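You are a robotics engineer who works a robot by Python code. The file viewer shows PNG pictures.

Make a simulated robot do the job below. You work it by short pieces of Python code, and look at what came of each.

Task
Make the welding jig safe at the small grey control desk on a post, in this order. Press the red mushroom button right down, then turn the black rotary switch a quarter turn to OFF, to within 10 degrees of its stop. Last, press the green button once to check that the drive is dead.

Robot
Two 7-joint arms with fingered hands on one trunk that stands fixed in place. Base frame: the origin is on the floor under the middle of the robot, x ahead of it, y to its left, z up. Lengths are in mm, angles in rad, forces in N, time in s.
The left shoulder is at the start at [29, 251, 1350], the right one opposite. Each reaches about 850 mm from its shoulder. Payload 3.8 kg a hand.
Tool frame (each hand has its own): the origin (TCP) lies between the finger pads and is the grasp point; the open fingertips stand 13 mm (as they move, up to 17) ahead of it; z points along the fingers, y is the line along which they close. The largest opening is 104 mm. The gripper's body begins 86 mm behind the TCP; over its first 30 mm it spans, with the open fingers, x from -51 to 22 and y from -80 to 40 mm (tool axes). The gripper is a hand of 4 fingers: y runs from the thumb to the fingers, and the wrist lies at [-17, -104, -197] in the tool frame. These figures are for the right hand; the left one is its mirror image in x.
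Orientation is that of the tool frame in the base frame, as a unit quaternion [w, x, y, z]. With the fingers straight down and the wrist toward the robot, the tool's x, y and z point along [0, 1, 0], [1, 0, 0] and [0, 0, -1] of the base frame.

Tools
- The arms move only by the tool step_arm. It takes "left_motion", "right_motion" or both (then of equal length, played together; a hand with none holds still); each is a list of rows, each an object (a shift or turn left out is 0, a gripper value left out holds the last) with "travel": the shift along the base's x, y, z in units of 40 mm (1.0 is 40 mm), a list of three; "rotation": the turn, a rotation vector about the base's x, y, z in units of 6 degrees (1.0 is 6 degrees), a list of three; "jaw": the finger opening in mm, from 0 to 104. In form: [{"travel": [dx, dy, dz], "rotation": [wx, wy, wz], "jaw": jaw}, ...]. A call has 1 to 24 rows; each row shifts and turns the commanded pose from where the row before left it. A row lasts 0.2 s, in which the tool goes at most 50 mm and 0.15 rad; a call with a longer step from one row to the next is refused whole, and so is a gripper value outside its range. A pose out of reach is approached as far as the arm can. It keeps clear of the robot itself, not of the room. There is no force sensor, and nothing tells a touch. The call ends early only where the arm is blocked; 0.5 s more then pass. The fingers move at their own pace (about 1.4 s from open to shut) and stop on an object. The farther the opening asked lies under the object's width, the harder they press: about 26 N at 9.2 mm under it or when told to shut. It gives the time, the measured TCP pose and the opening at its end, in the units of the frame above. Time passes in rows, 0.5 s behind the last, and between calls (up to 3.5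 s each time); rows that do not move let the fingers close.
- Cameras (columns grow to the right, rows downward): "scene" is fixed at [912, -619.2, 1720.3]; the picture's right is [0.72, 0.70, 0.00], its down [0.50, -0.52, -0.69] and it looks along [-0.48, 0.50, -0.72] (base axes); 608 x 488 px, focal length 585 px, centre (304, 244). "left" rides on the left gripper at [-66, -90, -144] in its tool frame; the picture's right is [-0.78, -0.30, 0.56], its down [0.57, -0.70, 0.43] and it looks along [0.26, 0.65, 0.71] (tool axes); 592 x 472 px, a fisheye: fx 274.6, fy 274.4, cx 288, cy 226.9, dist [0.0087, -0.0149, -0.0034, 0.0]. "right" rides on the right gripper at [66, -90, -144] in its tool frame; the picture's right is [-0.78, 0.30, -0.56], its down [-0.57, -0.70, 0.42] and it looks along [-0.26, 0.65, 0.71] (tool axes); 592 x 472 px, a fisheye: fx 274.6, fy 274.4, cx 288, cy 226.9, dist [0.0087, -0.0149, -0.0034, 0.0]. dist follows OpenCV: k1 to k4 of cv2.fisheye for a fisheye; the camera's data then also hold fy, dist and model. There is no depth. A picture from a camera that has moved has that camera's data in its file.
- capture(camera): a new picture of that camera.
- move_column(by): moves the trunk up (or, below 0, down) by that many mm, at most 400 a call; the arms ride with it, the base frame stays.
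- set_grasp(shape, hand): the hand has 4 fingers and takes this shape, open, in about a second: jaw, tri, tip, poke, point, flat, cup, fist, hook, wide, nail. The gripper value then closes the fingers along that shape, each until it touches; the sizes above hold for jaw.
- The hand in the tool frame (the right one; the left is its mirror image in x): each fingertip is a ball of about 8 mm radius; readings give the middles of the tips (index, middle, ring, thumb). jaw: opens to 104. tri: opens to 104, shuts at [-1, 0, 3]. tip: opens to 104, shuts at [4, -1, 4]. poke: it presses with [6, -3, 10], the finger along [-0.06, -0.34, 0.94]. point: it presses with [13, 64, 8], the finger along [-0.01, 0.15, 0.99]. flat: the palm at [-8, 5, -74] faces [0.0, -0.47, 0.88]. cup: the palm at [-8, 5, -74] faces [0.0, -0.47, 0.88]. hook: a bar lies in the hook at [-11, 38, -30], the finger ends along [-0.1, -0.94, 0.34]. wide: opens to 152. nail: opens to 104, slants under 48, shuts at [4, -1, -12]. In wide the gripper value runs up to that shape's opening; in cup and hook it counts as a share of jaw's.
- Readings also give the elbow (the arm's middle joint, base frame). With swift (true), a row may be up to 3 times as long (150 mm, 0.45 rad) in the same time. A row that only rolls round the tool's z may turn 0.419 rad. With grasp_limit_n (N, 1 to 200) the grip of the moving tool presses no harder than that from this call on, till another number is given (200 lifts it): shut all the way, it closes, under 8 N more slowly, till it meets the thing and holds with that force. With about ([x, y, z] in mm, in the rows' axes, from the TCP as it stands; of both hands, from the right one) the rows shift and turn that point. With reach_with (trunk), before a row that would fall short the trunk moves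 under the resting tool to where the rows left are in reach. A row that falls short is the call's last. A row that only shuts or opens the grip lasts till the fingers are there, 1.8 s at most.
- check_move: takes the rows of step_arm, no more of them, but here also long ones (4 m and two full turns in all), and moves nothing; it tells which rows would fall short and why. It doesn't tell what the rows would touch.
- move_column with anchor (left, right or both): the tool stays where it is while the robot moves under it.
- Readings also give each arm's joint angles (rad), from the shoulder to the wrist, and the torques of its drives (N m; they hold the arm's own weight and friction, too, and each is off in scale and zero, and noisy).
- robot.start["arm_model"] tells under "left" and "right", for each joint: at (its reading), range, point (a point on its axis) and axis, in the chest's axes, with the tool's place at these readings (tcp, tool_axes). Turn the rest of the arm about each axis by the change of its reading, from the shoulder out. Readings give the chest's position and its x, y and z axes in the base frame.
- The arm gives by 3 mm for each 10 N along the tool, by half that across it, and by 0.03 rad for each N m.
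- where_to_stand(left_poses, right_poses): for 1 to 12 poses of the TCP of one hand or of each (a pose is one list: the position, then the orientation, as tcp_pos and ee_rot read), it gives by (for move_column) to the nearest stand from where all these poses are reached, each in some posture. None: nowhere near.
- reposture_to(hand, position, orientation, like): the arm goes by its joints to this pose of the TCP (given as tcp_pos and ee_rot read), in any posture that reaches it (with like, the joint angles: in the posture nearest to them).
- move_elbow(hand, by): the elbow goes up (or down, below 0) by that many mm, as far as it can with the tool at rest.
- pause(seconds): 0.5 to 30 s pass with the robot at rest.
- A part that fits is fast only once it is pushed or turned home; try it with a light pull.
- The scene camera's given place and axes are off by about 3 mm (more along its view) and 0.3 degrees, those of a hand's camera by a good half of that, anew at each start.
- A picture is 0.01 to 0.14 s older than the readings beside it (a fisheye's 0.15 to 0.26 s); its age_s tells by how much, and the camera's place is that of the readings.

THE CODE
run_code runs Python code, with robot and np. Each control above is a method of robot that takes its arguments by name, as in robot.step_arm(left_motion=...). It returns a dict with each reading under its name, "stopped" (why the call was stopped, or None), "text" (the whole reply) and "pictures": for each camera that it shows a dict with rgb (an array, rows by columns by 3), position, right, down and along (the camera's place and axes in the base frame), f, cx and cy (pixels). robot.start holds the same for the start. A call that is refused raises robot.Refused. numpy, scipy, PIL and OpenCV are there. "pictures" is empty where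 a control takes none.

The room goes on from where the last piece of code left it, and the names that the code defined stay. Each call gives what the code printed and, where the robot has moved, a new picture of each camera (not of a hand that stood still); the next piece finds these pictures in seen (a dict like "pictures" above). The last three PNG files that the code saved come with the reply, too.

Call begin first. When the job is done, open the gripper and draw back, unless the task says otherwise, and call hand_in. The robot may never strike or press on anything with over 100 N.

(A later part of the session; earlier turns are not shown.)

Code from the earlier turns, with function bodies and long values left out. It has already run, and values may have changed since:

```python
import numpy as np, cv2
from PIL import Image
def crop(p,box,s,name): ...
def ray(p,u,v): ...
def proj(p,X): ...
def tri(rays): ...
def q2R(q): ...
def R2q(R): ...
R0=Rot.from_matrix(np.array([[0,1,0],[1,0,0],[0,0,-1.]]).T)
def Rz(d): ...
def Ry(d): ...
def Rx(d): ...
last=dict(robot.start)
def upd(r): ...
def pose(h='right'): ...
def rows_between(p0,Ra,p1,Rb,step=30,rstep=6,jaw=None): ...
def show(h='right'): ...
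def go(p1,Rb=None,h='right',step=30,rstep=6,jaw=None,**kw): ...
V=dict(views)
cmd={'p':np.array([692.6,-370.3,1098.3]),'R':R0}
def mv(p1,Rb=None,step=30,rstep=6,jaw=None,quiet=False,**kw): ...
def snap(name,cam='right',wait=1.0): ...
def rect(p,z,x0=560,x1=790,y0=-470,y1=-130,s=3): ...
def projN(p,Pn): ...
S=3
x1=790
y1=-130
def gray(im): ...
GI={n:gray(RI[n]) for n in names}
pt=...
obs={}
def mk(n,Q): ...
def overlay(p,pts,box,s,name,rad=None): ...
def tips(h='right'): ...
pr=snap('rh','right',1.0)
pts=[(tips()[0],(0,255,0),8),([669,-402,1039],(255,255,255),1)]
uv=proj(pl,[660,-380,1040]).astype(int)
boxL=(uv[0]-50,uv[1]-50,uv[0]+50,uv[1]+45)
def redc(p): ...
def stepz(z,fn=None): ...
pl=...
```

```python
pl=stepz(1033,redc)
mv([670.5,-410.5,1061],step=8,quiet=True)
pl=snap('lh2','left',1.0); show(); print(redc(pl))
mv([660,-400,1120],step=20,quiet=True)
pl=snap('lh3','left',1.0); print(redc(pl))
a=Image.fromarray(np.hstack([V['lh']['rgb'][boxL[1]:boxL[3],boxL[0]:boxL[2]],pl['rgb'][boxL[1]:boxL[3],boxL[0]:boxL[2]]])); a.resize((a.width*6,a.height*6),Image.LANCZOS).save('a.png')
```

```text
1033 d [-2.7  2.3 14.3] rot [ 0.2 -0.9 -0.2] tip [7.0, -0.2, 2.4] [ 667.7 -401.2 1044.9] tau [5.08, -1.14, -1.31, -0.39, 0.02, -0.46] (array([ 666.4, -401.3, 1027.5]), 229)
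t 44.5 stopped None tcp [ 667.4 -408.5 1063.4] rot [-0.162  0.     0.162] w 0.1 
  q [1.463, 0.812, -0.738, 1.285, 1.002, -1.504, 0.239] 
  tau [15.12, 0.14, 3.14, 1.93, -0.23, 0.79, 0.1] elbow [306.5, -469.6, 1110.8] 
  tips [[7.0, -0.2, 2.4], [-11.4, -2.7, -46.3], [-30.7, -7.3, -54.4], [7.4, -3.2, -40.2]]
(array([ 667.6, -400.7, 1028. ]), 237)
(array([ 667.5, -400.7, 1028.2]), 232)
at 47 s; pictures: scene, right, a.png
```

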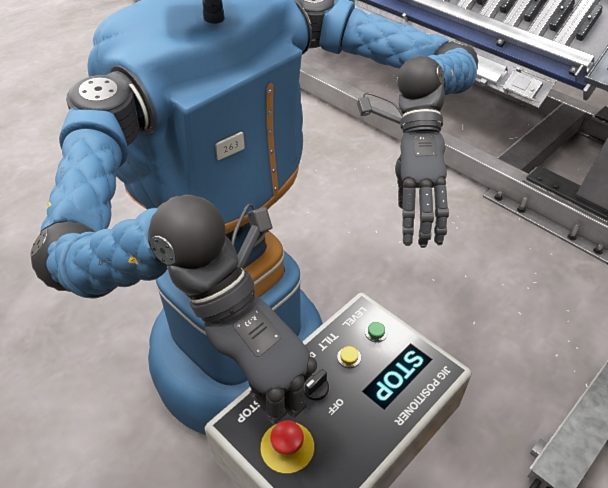

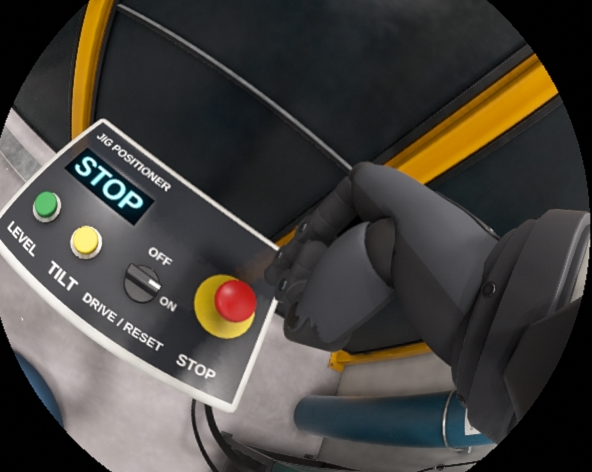

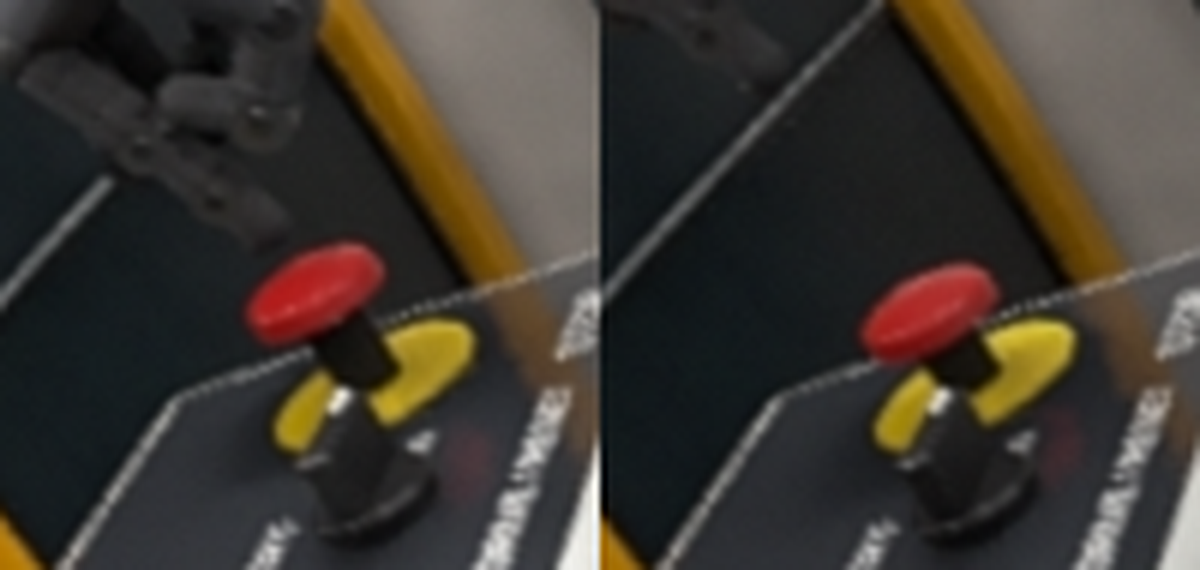

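```python
mv([640,-319,1110],quiet=True)
upd(robot.set_grasp(shape='tri',hand='right')); upd(robot.pause(seconds=1)); show()
for j in (40,10,36):
    upd(robot.step_arm(right_motion=[{'jaw':j}])); upd(robot.pause(seconds=0.7)); print(j,last['right_width'],last['right_fingertips'])
for t in (0,10,15):
    Rg=Rx(-t)*R0
    rows=rows_between(cmd['p'],cmd['R'],[639,-319,1022],Rg,step=200,rstep=30)+rows_between(np.zeros(3),Rg,np.zeros(3),Rz(110)*Rg,rstep=10)
    print(t,Rg.apply([-17,-104,-197]),robot.check_move(right_motion=rows)['text'])
```

```text
t 49.7 stopped None tcp [ 637.9 -316.4 1112.4] rot [-0.162  0.     0.162] w 96.0 
  q [1.532, 0.717, -0.74, 1.494, 0.965, -1.71, 0.476] 
  tau [15.17, -0.5, 3.28, 1.39, -0.47, 0.76, 0.13] elbow [322.9, -448.6, 1128.2] 
  tips [[12.1, 56.7, 3.4], [-10.5, 60.9, 4.5], [-30.7, -7.3, -54.4], [0.6, -60.3, 1.8]]
40 39.3 [[9.6, 27.2, 4.0], [-10.0, 29.0, 4.2], [-30.7, -7.3, -54.4], [-0.6, -28.6, 2.5]]
10 10.5 [[7.8, 12.6, 4.6], [-10.9, 11.9, 3.9], [-30.0, -7.0, -53.6], [0.5, -13.7, 3.0]]
36 35.9 [[9.6, 24.5, 3.6], [-11.5, 26.3, 4.3], [-30.0, -7.0, -53.6], [-0.1, -27.5, 3.0]]
0 [-104.  -17.  197.] right hand would fall short: row 12 (row 12: the arm is stretched; short by 2.0 mm and 0.209 rad; no clear posture reaches the last pose from here; it does with the tool turned by [0.175, -0.489, 0.0] rad about the base axes; with reach_with the robot looks for a place from which the rows are in reach)
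right fingertips at the last pose, as now bent (base frame): [[620.0, -297.0, 1019.0], [639.0, -289.0, 1019.0], [668.0, -314.0, 1077.0], [646.0, -343.0, 1020.0]]
10 [-104.      17.467  196.959] every row is in reach
right fingertips at the last pose, as now bent (base frame): [[621.0, -297.0, 1018.0], [639.0, -289.0, 1021.0], [658.0, -317.0, 1082.0], [647.0, -343.0, 1020.0]]
15 [-104.      34.567  194.687] every row is in reach
right fingertips at the last pose, as now bent (base frame): [[621.0, -296.0, 1017.0], [639.0, -289.0, 1022.0], [653.0, -319.0, 1083.0], [647.0, -342.0, 1020.0]]
at 56 s; pictures: scene, right
```

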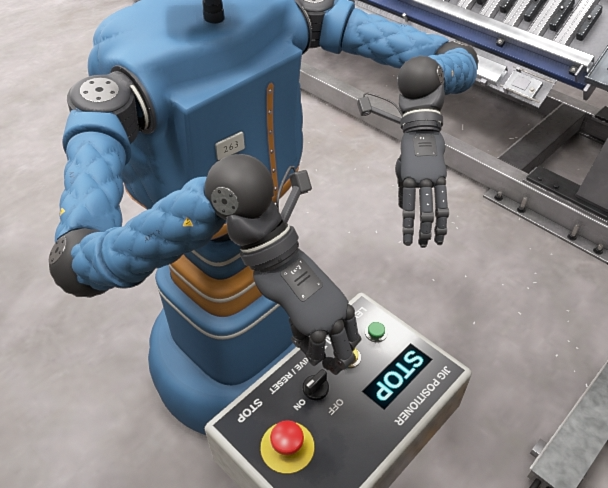

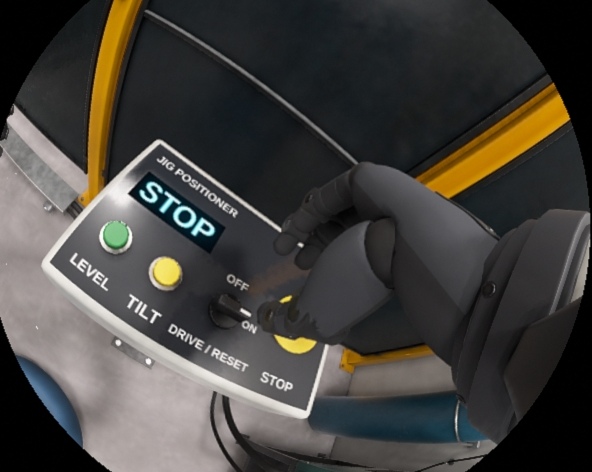

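```python
Rg=Rx(-10)*R0
mv([641,-320,1075],Rg,quiet=True); snap('k0'); show(); print(pose()[0]-cmd['p'])
mv([641,-320,1075],Rz(45)*Rg,quiet=True); snap('k45'); print(pose()[0]-cmd['p'])
mv([641,-320,1075],Rz(95)*Rg,quiet=True); snap('k95'); show(); print(pose()[0]-cmd['p'])
def match(nm,keys=('jig','tioner','level','tilt','drive','reset','stop','off')):
    g=gray(rect(V[nm],1000,s=S)); out={}
    for k in keys:
        b=[int(v*2) for v in pt[k]]; T=GI['r2'][b[1]:b[3],b[0]:b[2]]
        m=36; u0=max(0,b[0]-m);v0=max(0,b[1]-m)
        W=g[v0:b[3]+m,u0:b[2]+m]; res=cv2.matchTemplate(W,T,cv2.TM_CCOEFF_NORMED); _,mx,_,(u,v)=cv2.minMaxLoc(res)
        if mx<0.75 or not(0<u<res.shape[1]-1 and 0<v<res.shape[0]-1): continue
        du=.5*(res[v,u-1]-res[v,u+1])/(res[v,u-1]-2*res[v,u]+res[v,u+1]);dv=.5*(res[v-1,u]-res[v+1,u])/(res[v-1,u]-2*res[v,u]+res[v+1,u])
        uc=u0+u+du+(b[2]-b[0])/2; vc=v0+v+dv+(b[3]-b[1])/2
        obs[k][nm]=np.array([x1-vc/S,y1-uc/S,1000]); out[k]=(obs[k][nm]-obs[k]['r2'])[:2].round(1)
    return out
for nm in ('k0','k45','k95'): print(nm,match(nm))
Image.fromarray(np.vstack([rect(V[n],1000,s=2) for n in ('k0','k45','k95')])).save('a.png')
```

```text
t 57.8 stopped None tcp [ 639.8 -317.3 1077.2] rot [-9.817 -0.243 -0.081] w 35.9 
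  q [1.504, 0.726, -0.852, 1.571, 0.855, -1.702, 0.485] 
  tau [15.32, -0.38, 3.58, 1.17, -0.7, 0.68, 0.14] elbow [323.1, -448.3, 1116.8] 
  tips [[9.6, 24.5, 3.6], [-11.5, 26.3, 4.3], [-30.0, -7.0, -53.6], [-0.1, -27.5, 3.0]]
[-1.2  2.7  2.2]
[-2.8  3.1  3.3]
t 64.4 stopped None tcp [ 638.3 -319.1 1075.9] rot [-7.206 -8.666 94.682] w 35.9 
  q [1.634, 0.557, -0.712, 0.773, 1.576, -1.859, -1.433] 
  tau [17.13, -0.92, 1.86, 2.34, 0.92, 0.35, 0.16] elbow [353.0, -406.9, 1152.7] 
  tips [[9.6, 24.5, 3.6], [-11.5, 26.3, 4.3], [-30.0, -7.0, -53.6], [-0.1, -27.5, 3.0]]
[-2.7  0.9  0.9]
k0 {'jig': array([ 0.1, -0.4]), 'tioner': array([ 0.1, -0.2]), 'level': array([ 0.4, -0. ]), 'tilt': array([ 0.4, -0. ]), 'drive': array([0.3, 0. ]), 'reset': array([0.3, 0.1]), 'stop': array([0.2, 0.1]), 'off': array([ 0.2, -0.1])}
k45 {'jig': array([0.1, 3.2]), 'level': array([0.1, 3.6]), 'tilt': array([-0.1,  3.2]), 'drive': array([-0.1,  2.8]), 'reset': array([-0.2,  2.6]), 'stop': array([-0.3,  2.3]), 'off': array([-0.1,  2.6])}
k95 {'level': array([-2.7,  1.1]), 'tilt': array([-2.6,  1.4]), 'drive': array([-2.5,  1.7]), 'reset': array([-2.4,  1.9]), 'stop': array([-2.3,  2. ])}
at 64 s; pictures: scene, right, a.png
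```

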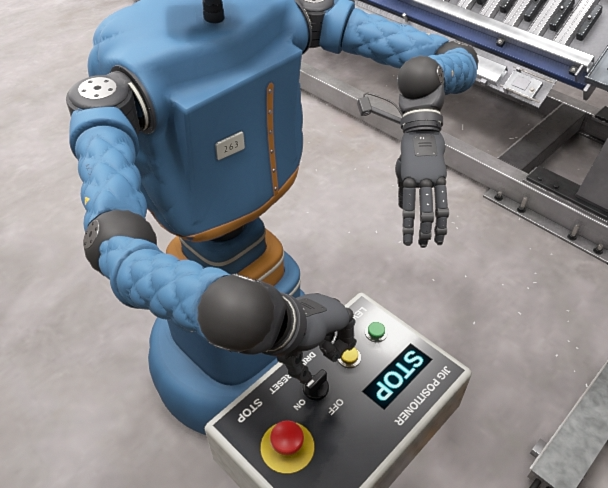

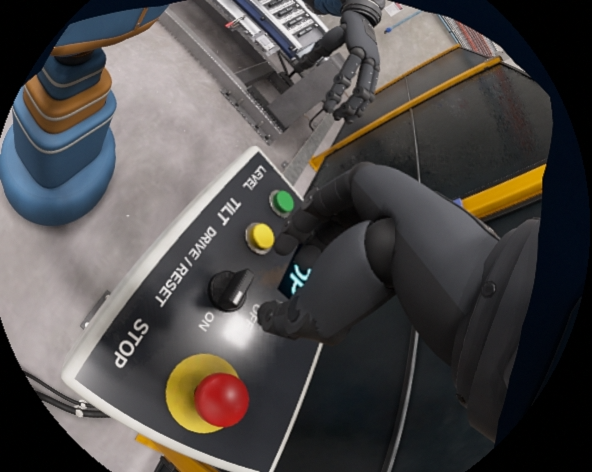

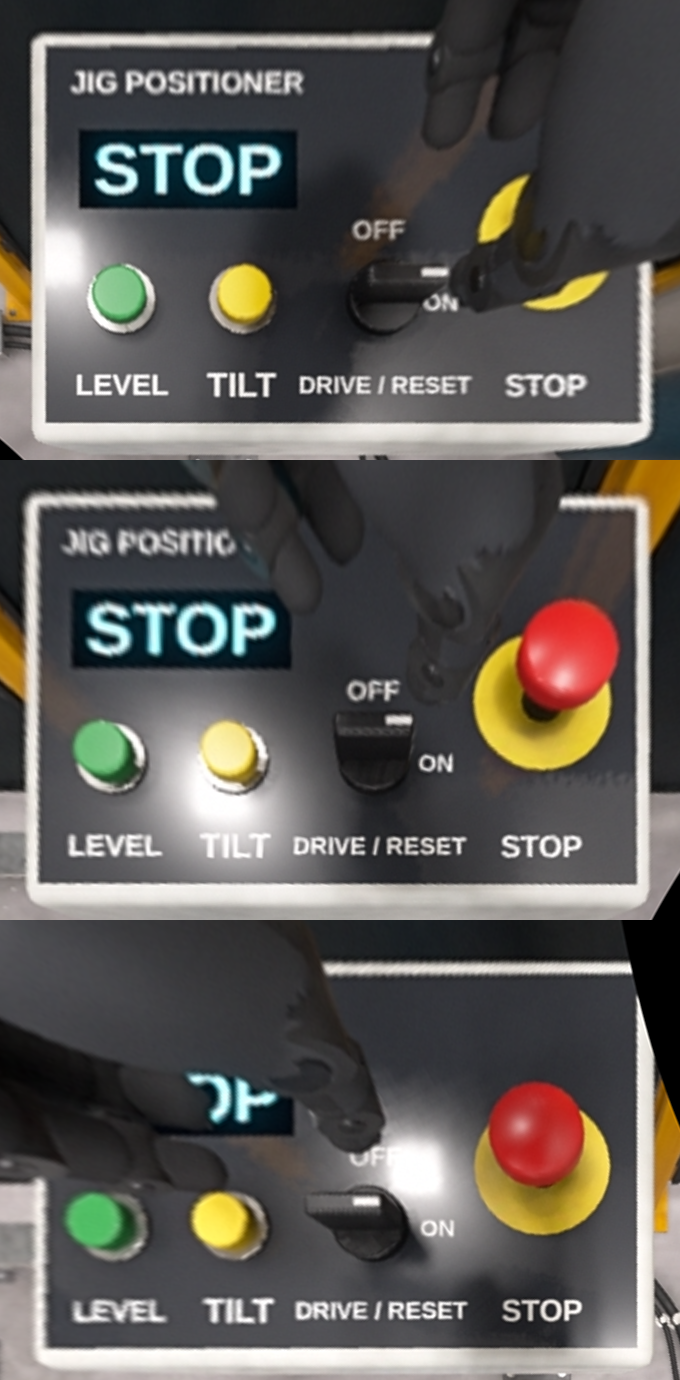

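```python
K=np.array([637.2,-318.7,1020.5]); Gp=np.array([-1.3,-0.7,3.8])
off=np.array([-2.0,2.2,2.2])
mv([641,-320,1075],Rg,quiet=True)
tgt=K-Rg.apply(Gp); print(tgt)
mv(tgt-off+[0,0,25],Rg,step=12,quiet=True); upd(robot.pause(seconds=.7)); print(pose()[0]-tgt)
mv(tgt-off,Rg,step=6,quiet=True); pr=snap('g0'); show(); print(pose()[0]-tgt); print(tips())
pl=snap('gl0','left',0); ps=snap('gs0','scene',0)
def trio(pr,pl,ps,pts=[]):
    overlay(pr,pts,(200,190,370,360),5,'a.png')
    uv=proj(pl,K).astype(int); overlay(pl,pts,(uv[0]-50,uv[1]-55,uv[0]+50,uv[1]+40),8,'b.png')
    overlay(ps,pts,(260,330,370,440),7,'c.png')
trio(pr,pl,ps,[(t,(0,255,0),8) for t in tips()[[0,1,3]]])
```

```text
[ 637.9   -316.76  1024.017]
[-1.4   -2.24  23.383]
t 72.1 stopped None tcp [ 637.1 -317.  1024.1] rot [-10.139   0.081  -0.081] w 35.9 
  q [1.389, 0.761, -0.873, 1.632, 0.815, -1.623, 0.532] 
  tau [14.97, 0.07, 3.83, 1.22, -0.78, 0.63, 0.11] elbow [309.5, -455.8, 1089.2] 
  tips [[9.6, 24.5, 3.6], [-11.5, 26.3, 4.3], [-30.0, -7.0, -53.6], [-0.1, -27.5, 3.0]]
[-0.8   -0.24   0.083]
[[ 661.607 -308.221 1018.835]
 [ 663.379 -329.118 1021.858]
 [ 630.144 -337.085 1082.153]
 [ 609.595 -317.584 1021.2  ]]
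at 72 s; pictures: scene, right, a.png, b.png, c.png
```

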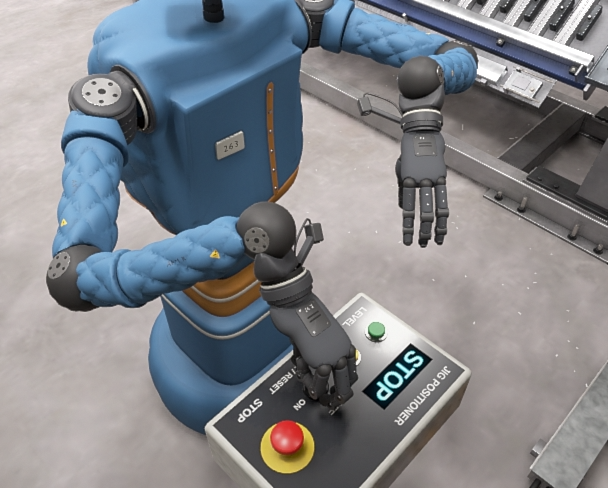

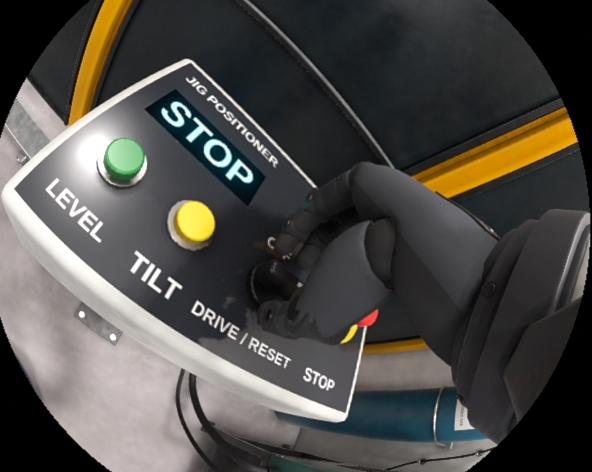

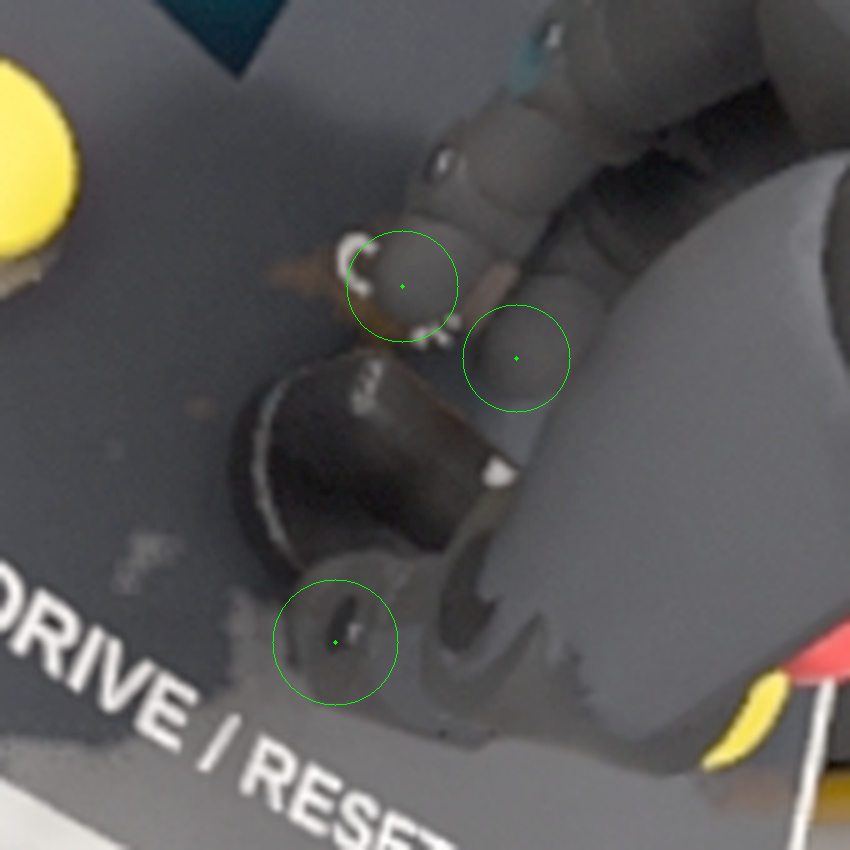

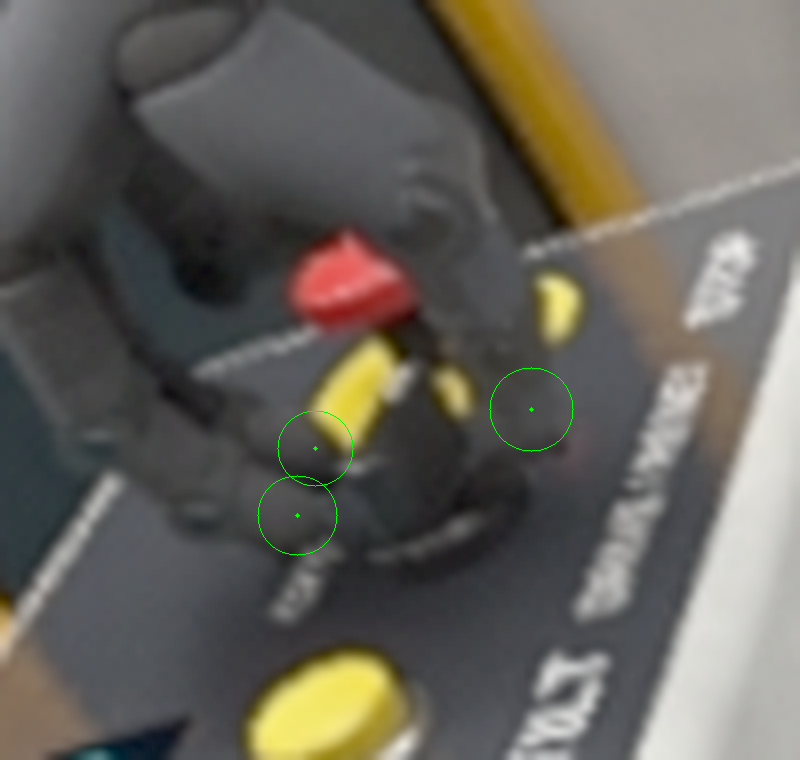

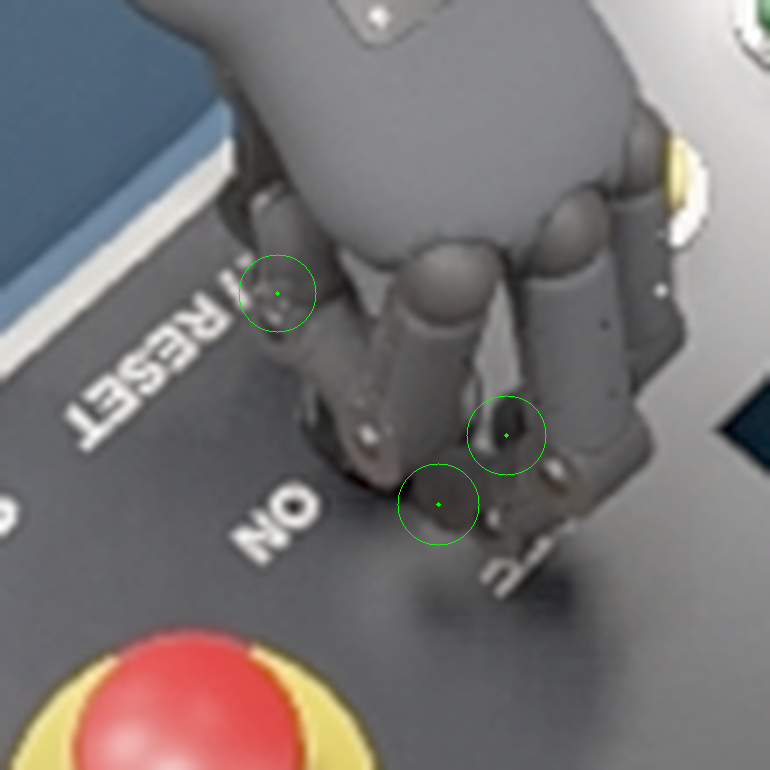

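```python
upd(robot.step_arm(right_motion=[{'jaw':18}])); 
upd(robot.step_arm(right_motion=[{'jaw':0}],grasp_limit_n=20)); pr=snap('g1'); show(); print(pose()[0]-tgt); print(tips())
pl=snap('gl1','left',0); ps=snap('gs1','scene',0)
trio(pr,pl,ps)
```

```text
t 75.9 stopped None tcp [ 636.9 -317.  1024.2] rot [-10.139   0.081  -0.081] w 7.8 
  q [1.389, 0.761, -0.873, 1.63, 0.815, -1.621, 0.531] 
  tau [15.19, 0.11, 3.66, 0.79, -1.29, 0.58, 0.07] elbow [309.2, -459.6, 1092.4] 
  tips [[8.2, 9.4, 3.1], [-11.4, 9.4, 3.4], [-29.6, -5.0, -62.4], [0.3, -12.8, 3.3]]
[-1.    -0.24   0.183]
[[ 646.306 -309.488 1019.693]
 [ 646.28  -328.835 1022.848]
 [ 631.958 -335.145 1090.843]
 [ 624.095 -317.266 1020.915]]
at 76 s; pictures: scene, right, a.png, b.png, c.png
```

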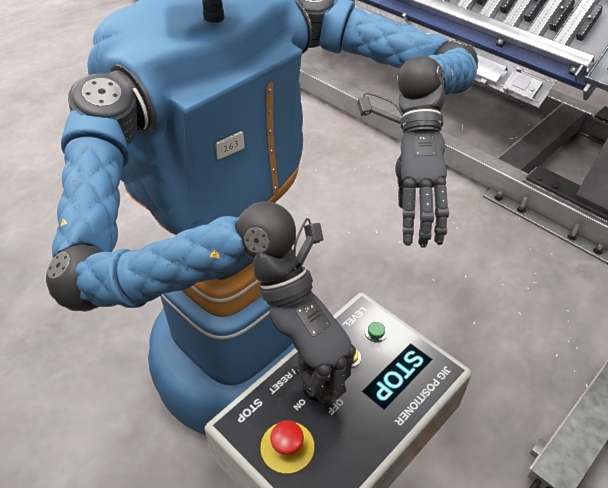

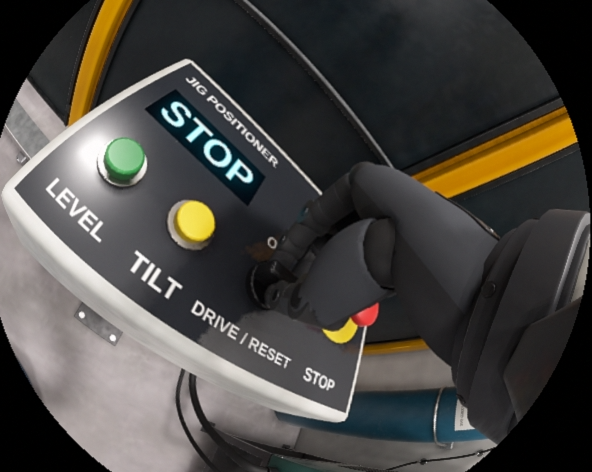

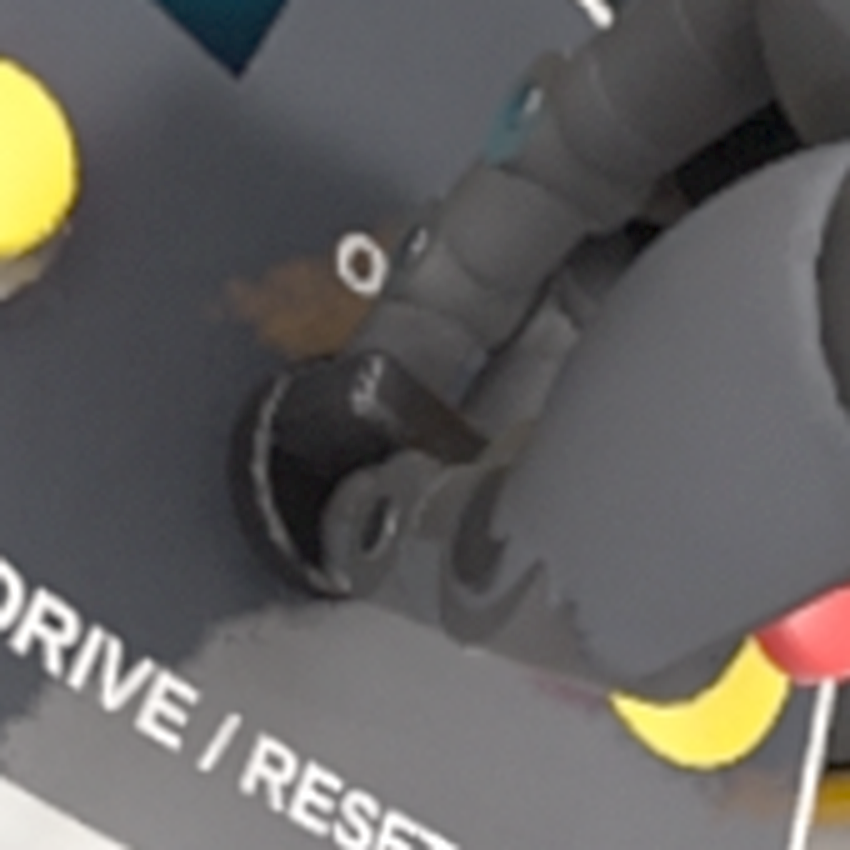

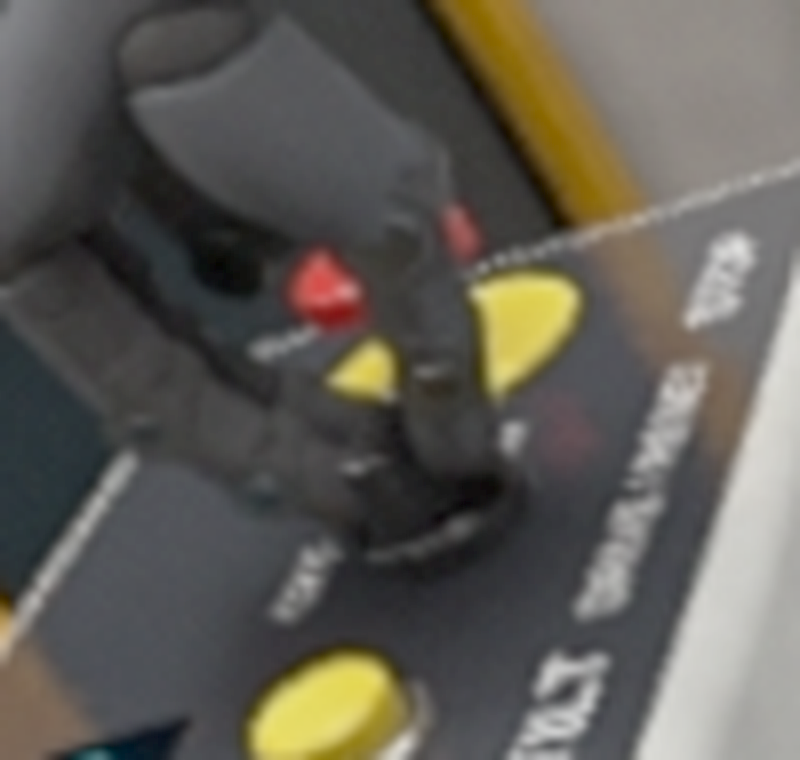

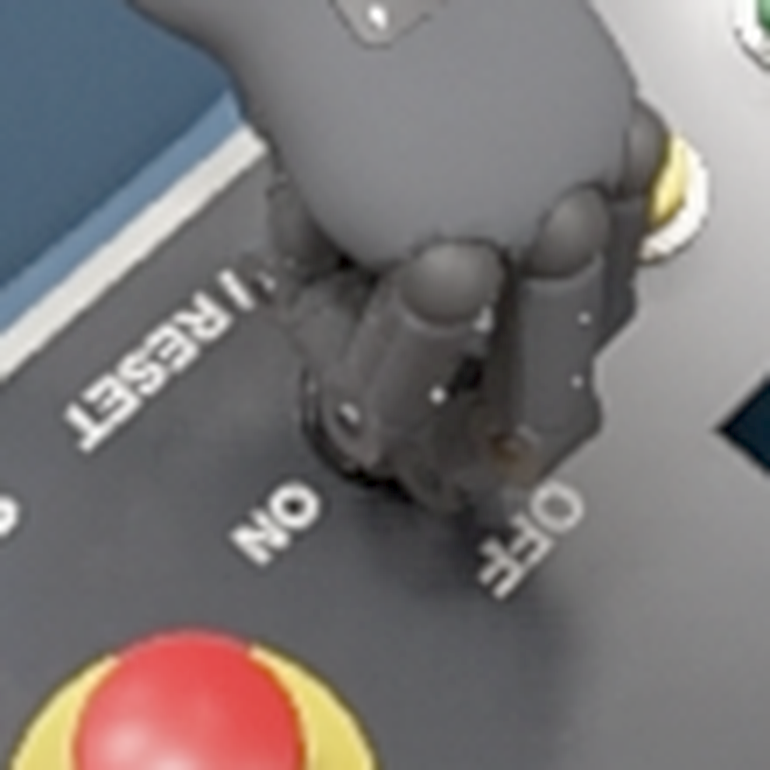

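```python
rel=np.array([0.9,1.8,0]); piv=cmd['p']-rel; ang=0
def turn(a1,da=4):
    global ang
    n=int(np.ceil(abs(a1-ang)/da)); rows=[]
    for a in np.linspace(ang,a1,n+1)[1:]:
        p1=piv+Rz(a).apply(rel); R1=Rz(a)*Rg
        rows+=rows_between(cmd['p'],cmd['R'],p1,R1,rstep=8); cmd['p']=p1; cmd['R']=R1
    r=upd(robot.step_arm(right_motion=rows)); ang=a1
    if r['stopped']: print(r['text'])
    upd(robot.pause(seconds=.6)); show(); p,R=pose(); print(' d',p-cmd['p'],'rot err',(R*cmd['R'].inv()).as_rotvec(degrees=True))
    t=tips(); d=t[0]-t[1]; print(' bar angle from tips',np.degrees(np.arctan2(-d[0],d[1])),'centre',((t[0]+t[1])/2+t[3])/2)
turn(20); pa=snap('t20','right',0)
turn(45); pr=snap('t45','right',0); pl=snap('tl','left',0); ps=snap('ts','scene',0); trio(pr,pl,ps)
```

```text
t 78.0 stopped None tcp [ 638.  -317.6 1023.6] rot [-9.867 -1.875 19.57 ] w 5.7 
  q [1.375, 0.829, -0.845, 1.611, 1.023, -1.456, 0.183] 
  tau [13.3, 0.11, 3.31, 1.15, -0.65, 0.85, 0.0] elbow [295.5, -472.4, 1093.7] 
  tips [[8.2, 11.3, 4.1], [-10.9, 8.1, 2.7], [-30.1, -3.8, -63.8], [1.5, -11.8, 2.4]]
 d [-1.23   1.161  1.783] rot err [ 0.063 -0.153 -0.365]
 bar angle from tips 9.81538397411875 centre [ 637.163 -318.354 1020.728]
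t 80.3 stopped None tcp [ 635.1 -317.  1024. ] rot [-9.234 -4.409 44.424] w 5.6 
  q [1.358, 0.834, -0.78, 1.48, 1.311, -1.388, -0.354] 
  tau [13.26, -0.02, 3.05, 0.89, -0.45, 1.09, 0.03] elbow [293.4, -474.8, 1091.2] 
  tips [[8.5, 9.6, 3.7], [-11.2, 8.8, 4.2], [-30.1, -3.8, -63.8], [-1.2, -12.2, 2.7]]
 d [-3.264  1.851  2.183] rot err [ 0.424 -0.373 -0.412]
 bar angle from tips 42.15363476974964 centre [ 635.339 -319.336 1020.931]
at 80 s; pictures: scene, right, a.png, b.png, c.png
```

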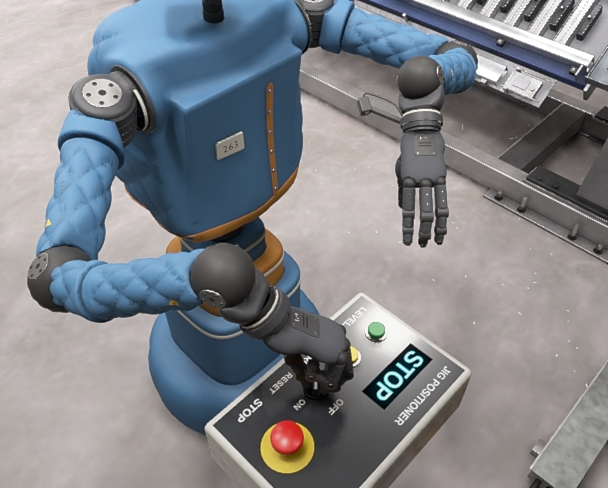

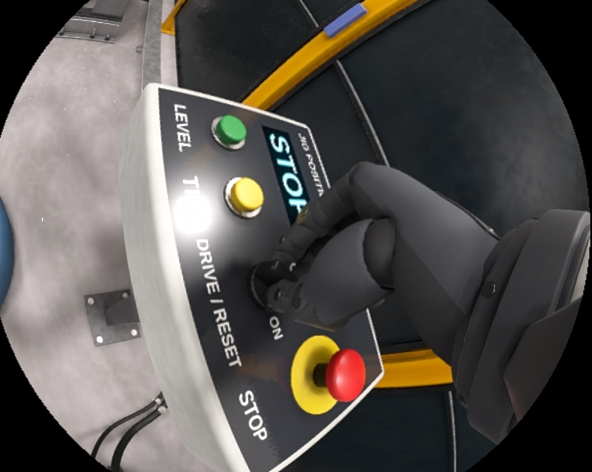

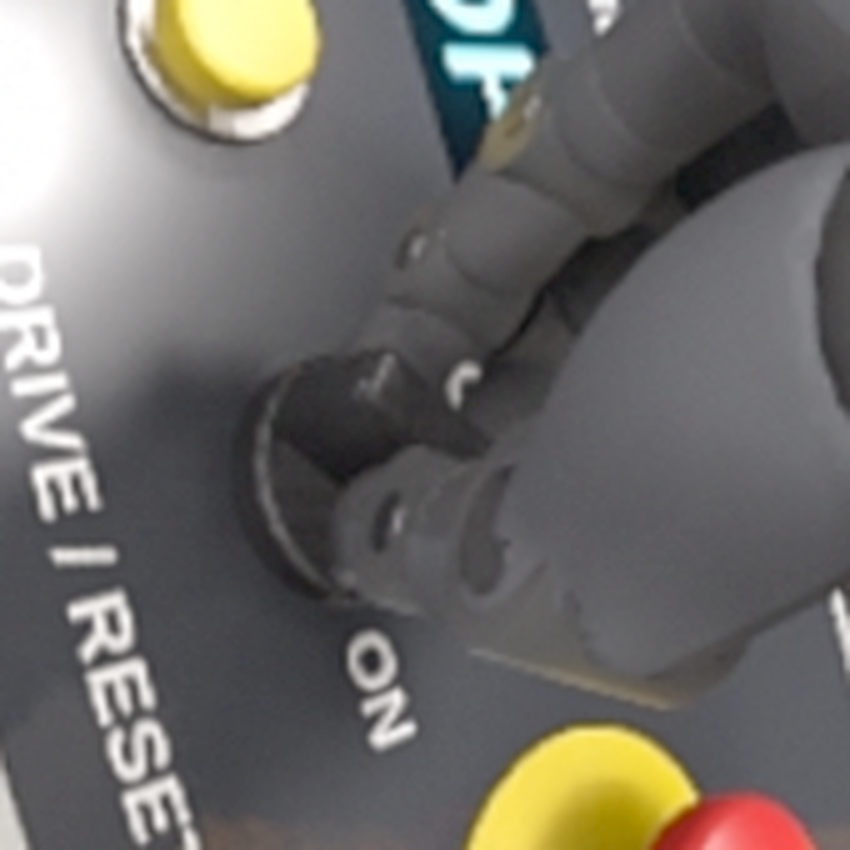

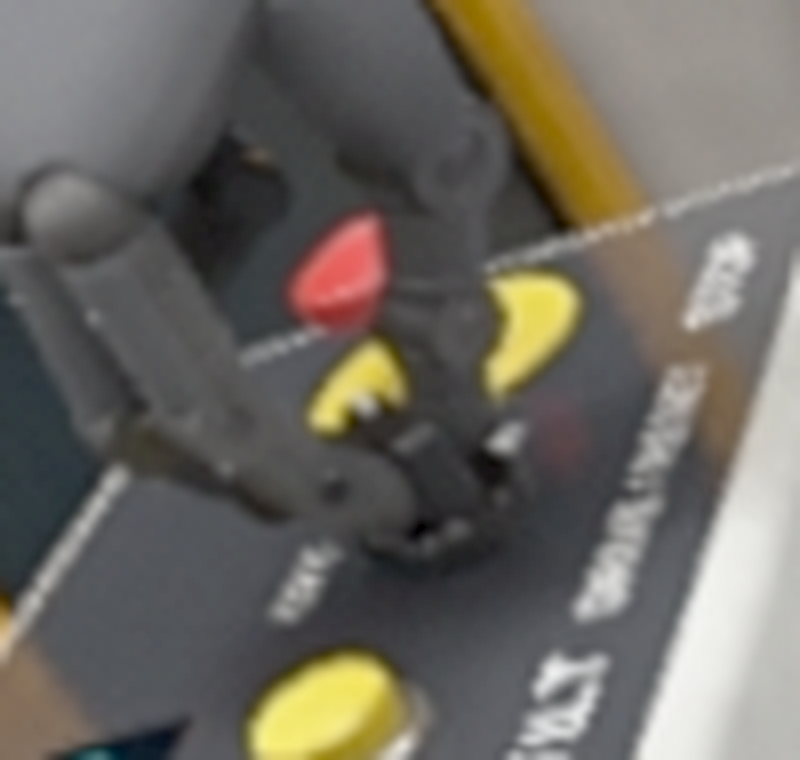

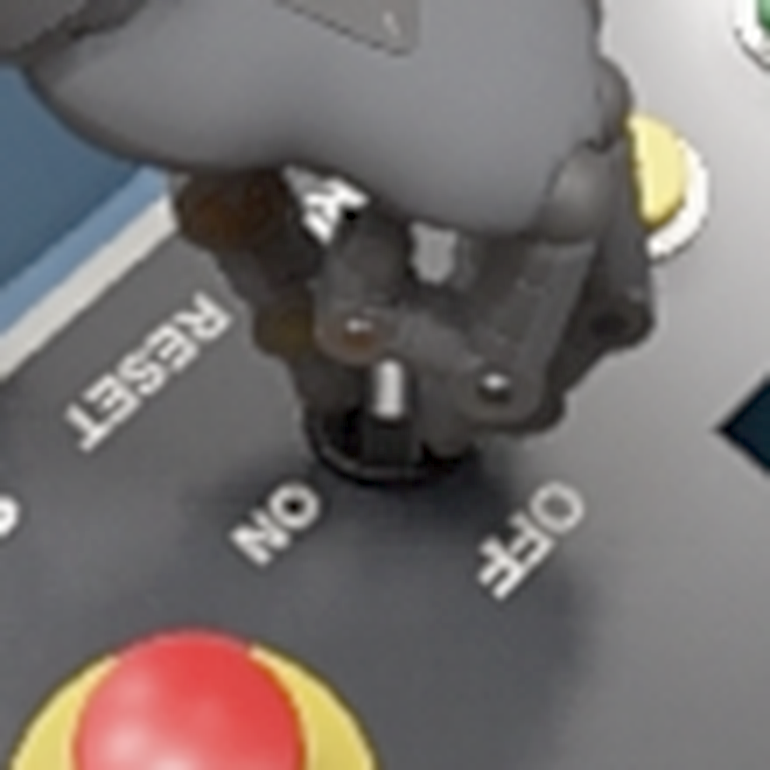

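```python
turn(75); turn(90,3); pr=snap('t90','right',0); pl=snap('tl','left',0); ps=snap('ts','scene',0); trio(pr,pl,ps)
```

```text
t 82.9 stopped None tcp [ 635.5 -316.9 1022.6] rot [-8.286 -6.89  74.919] w 5.6 
  q [1.419, 0.733, -0.744, 1.178, 1.571, -1.564, -1.016] 
  tau [14.61, 0.26, 2.55, 1.09, -0.55, 1.22, -0.04] elbow [316.7, -452.1, 1099.0] 
  tips [[8.7, 9.4, 3.2], [-10.9, 10.0, 3.9], [-30.1, -3.8, -63.8], [-2.4, -12.2, 2.2]]
 d [-1.994  2.525  0.783] rot err [ 0.363 -0.112  0.156]
 bar angle from tips 76.87177345119396 centre [ 637.333 -318.662 1020.065]
t 85.0 stopped None tcp [ 635.1 -317.9 1023.6] rot [-7.748 -8.469 89.734] w 6.2 
  q [1.484, 0.653, -0.749, 0.974, 1.628, -1.709, -1.328] 
  tau [15.64, 0.57, 2.02, 1.27, -0.65, 0.8, -0.06] elbow [337.3, -430.9, 1109.7] 
  tips [[7.8, 9.9, 4.2], [-10.9, 10.0, 3.9], [-30.1, -3.8, -63.8], [-0.1, -11.9, 1.9]]
 d [-2.1    1.96   1.783] rot err [ 0.457 -0.327  0.04 ]
 bar angle from tips 90.26282639180204 centre [ 636.446 -318.852 1020.813]
at 85 s; pictures: scene, right, a.png, b.png, c.png
```

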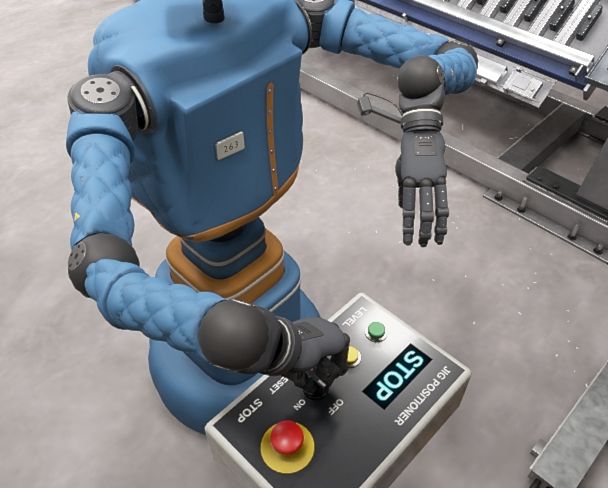

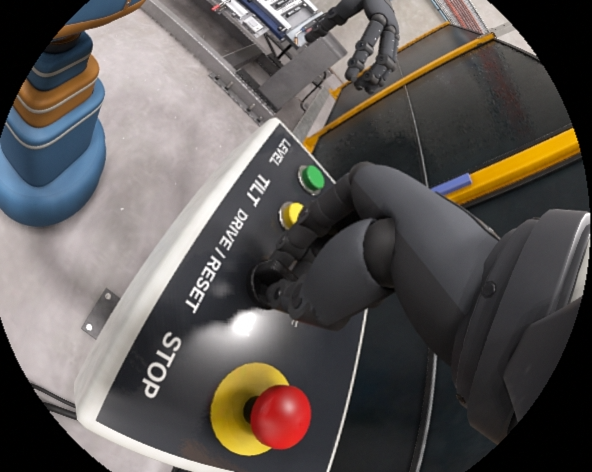

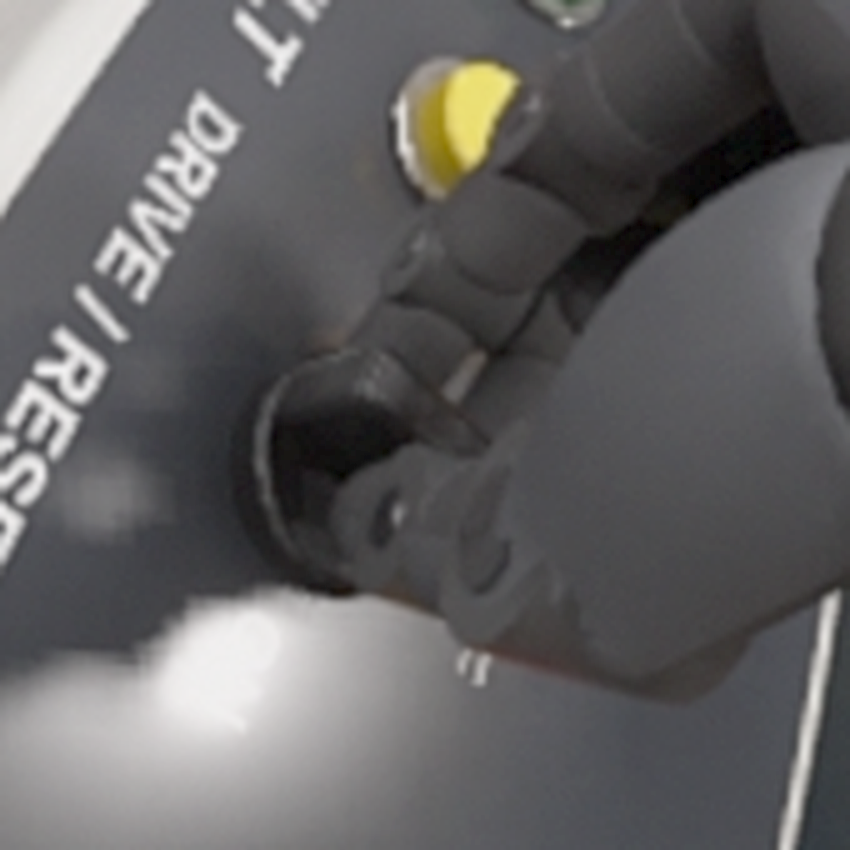

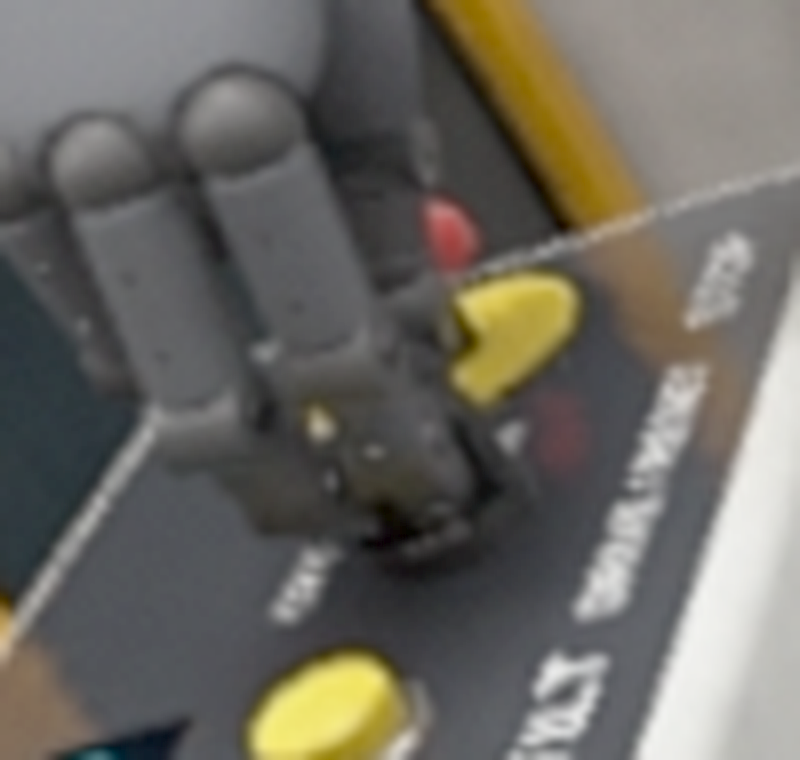

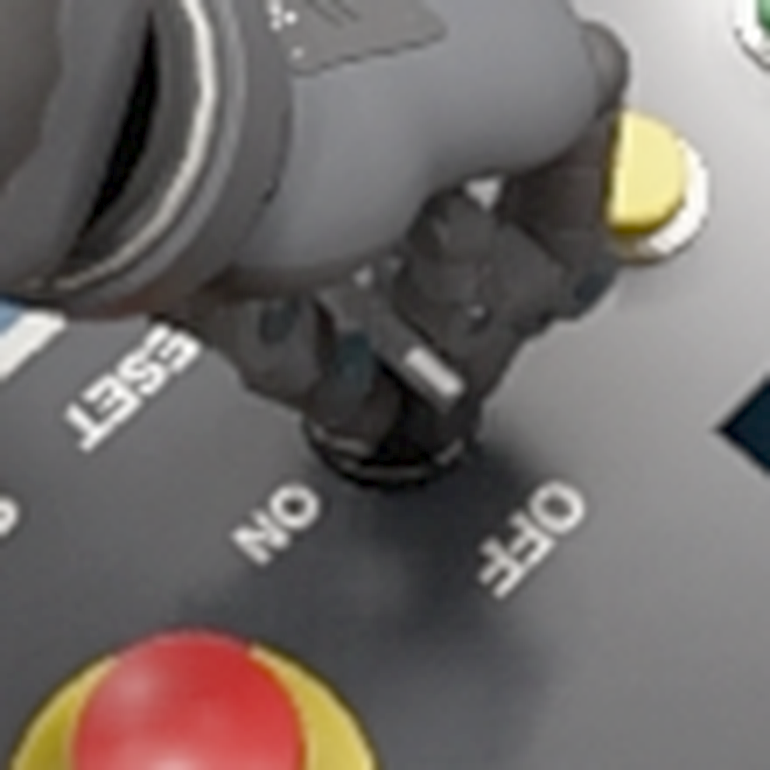

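```python
turn(94,2)
upd(robot.step_arm(right_motion=[{'jaw':18}])); upd(robot.step_arm(right_motion=[{'jaw':30}])); upd(robot.pause(seconds=.7)); show()
mv(cmd['p']+[0,0,30],step=8,quiet=True)
mv(cmd['p']+[0,0,30],step=15,quiet=True); snap('o95')
mv([690,-370,1105],R0,quiet=True); snap('o0'); show()
ims=[rect(V[n],1029.5,x0=600,x1=690,y0=-365,y1=-275,s=6) for n in ('r4b','o95','o0')]
Image.fromarray((255*(np.hstack(ims)/255.)**.7).astype('u1')).save('a.png')
```

```text
t 86.2 stopped None tcp [ 635.5 -318.2 1023.7] rot [-7.363 -8.453 93.534] w 6.2 
  q [1.51, 0.627, -0.757, 0.908, 1.632, -1.751, -1.408] 
  tau [15.59, 0.5, 1.74, 1.72, -0.54, 0.71, -0.06] elbow [339.6, -422.8, 1115.7] 
  tips [[7.9, 11.3, 4.1], [-10.9, 10.0, 3.9], [-30.1, -3.8, -63.8], [-0.6, -11.2, 2.5]]
 d [-1.642  1.788  1.883] rot err [ 0.354  0.028 -0.174]
 bar angle from tips 89.73630833451122 centre [ 637.112 -318.349 1020.68 ]
t 88.9 stopped None tcp [ 635.9 -319.9 1022.5] rot [-7.454 -8.363 93.534] w 30.1 
  q [1.508, 0.627, -0.756, 0.908, 1.632, -1.751, -1.412] 
  tau [16.67, 0.02, 2.49, 2.11, 0.95, 0.36, 0.13] elbow [339.9, -424.5, 1114.7] 
  tips [[8.7, 23.0, 4.0], [-10.9, 22.4, 4.5], [-30.1, -7.0, -53.8], [0.2, -23.0, 2.8]]
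t 96.7 stopped None tcp [ 688.  -369.  1104.9] rot [-0.162 -0.162  0.   ] w 30.1 
  q [1.649, 0.717, -0.897, 1.173, 1.038, -1.513, 0.291] 
  tau [16.11, -0.76, 3.14, 1.59, -0.27, 0.82, 0.1] elbow [328.4, -441.0, 1153.3] 
  tips [[8.7, 23.0, 4.0], [-10.9, 22.4, 4.5], [-30.1, -7.0, -53.8], [0.2, -23.0, 2.8]]
at 97 s; pictures: scene, right, a.png
```

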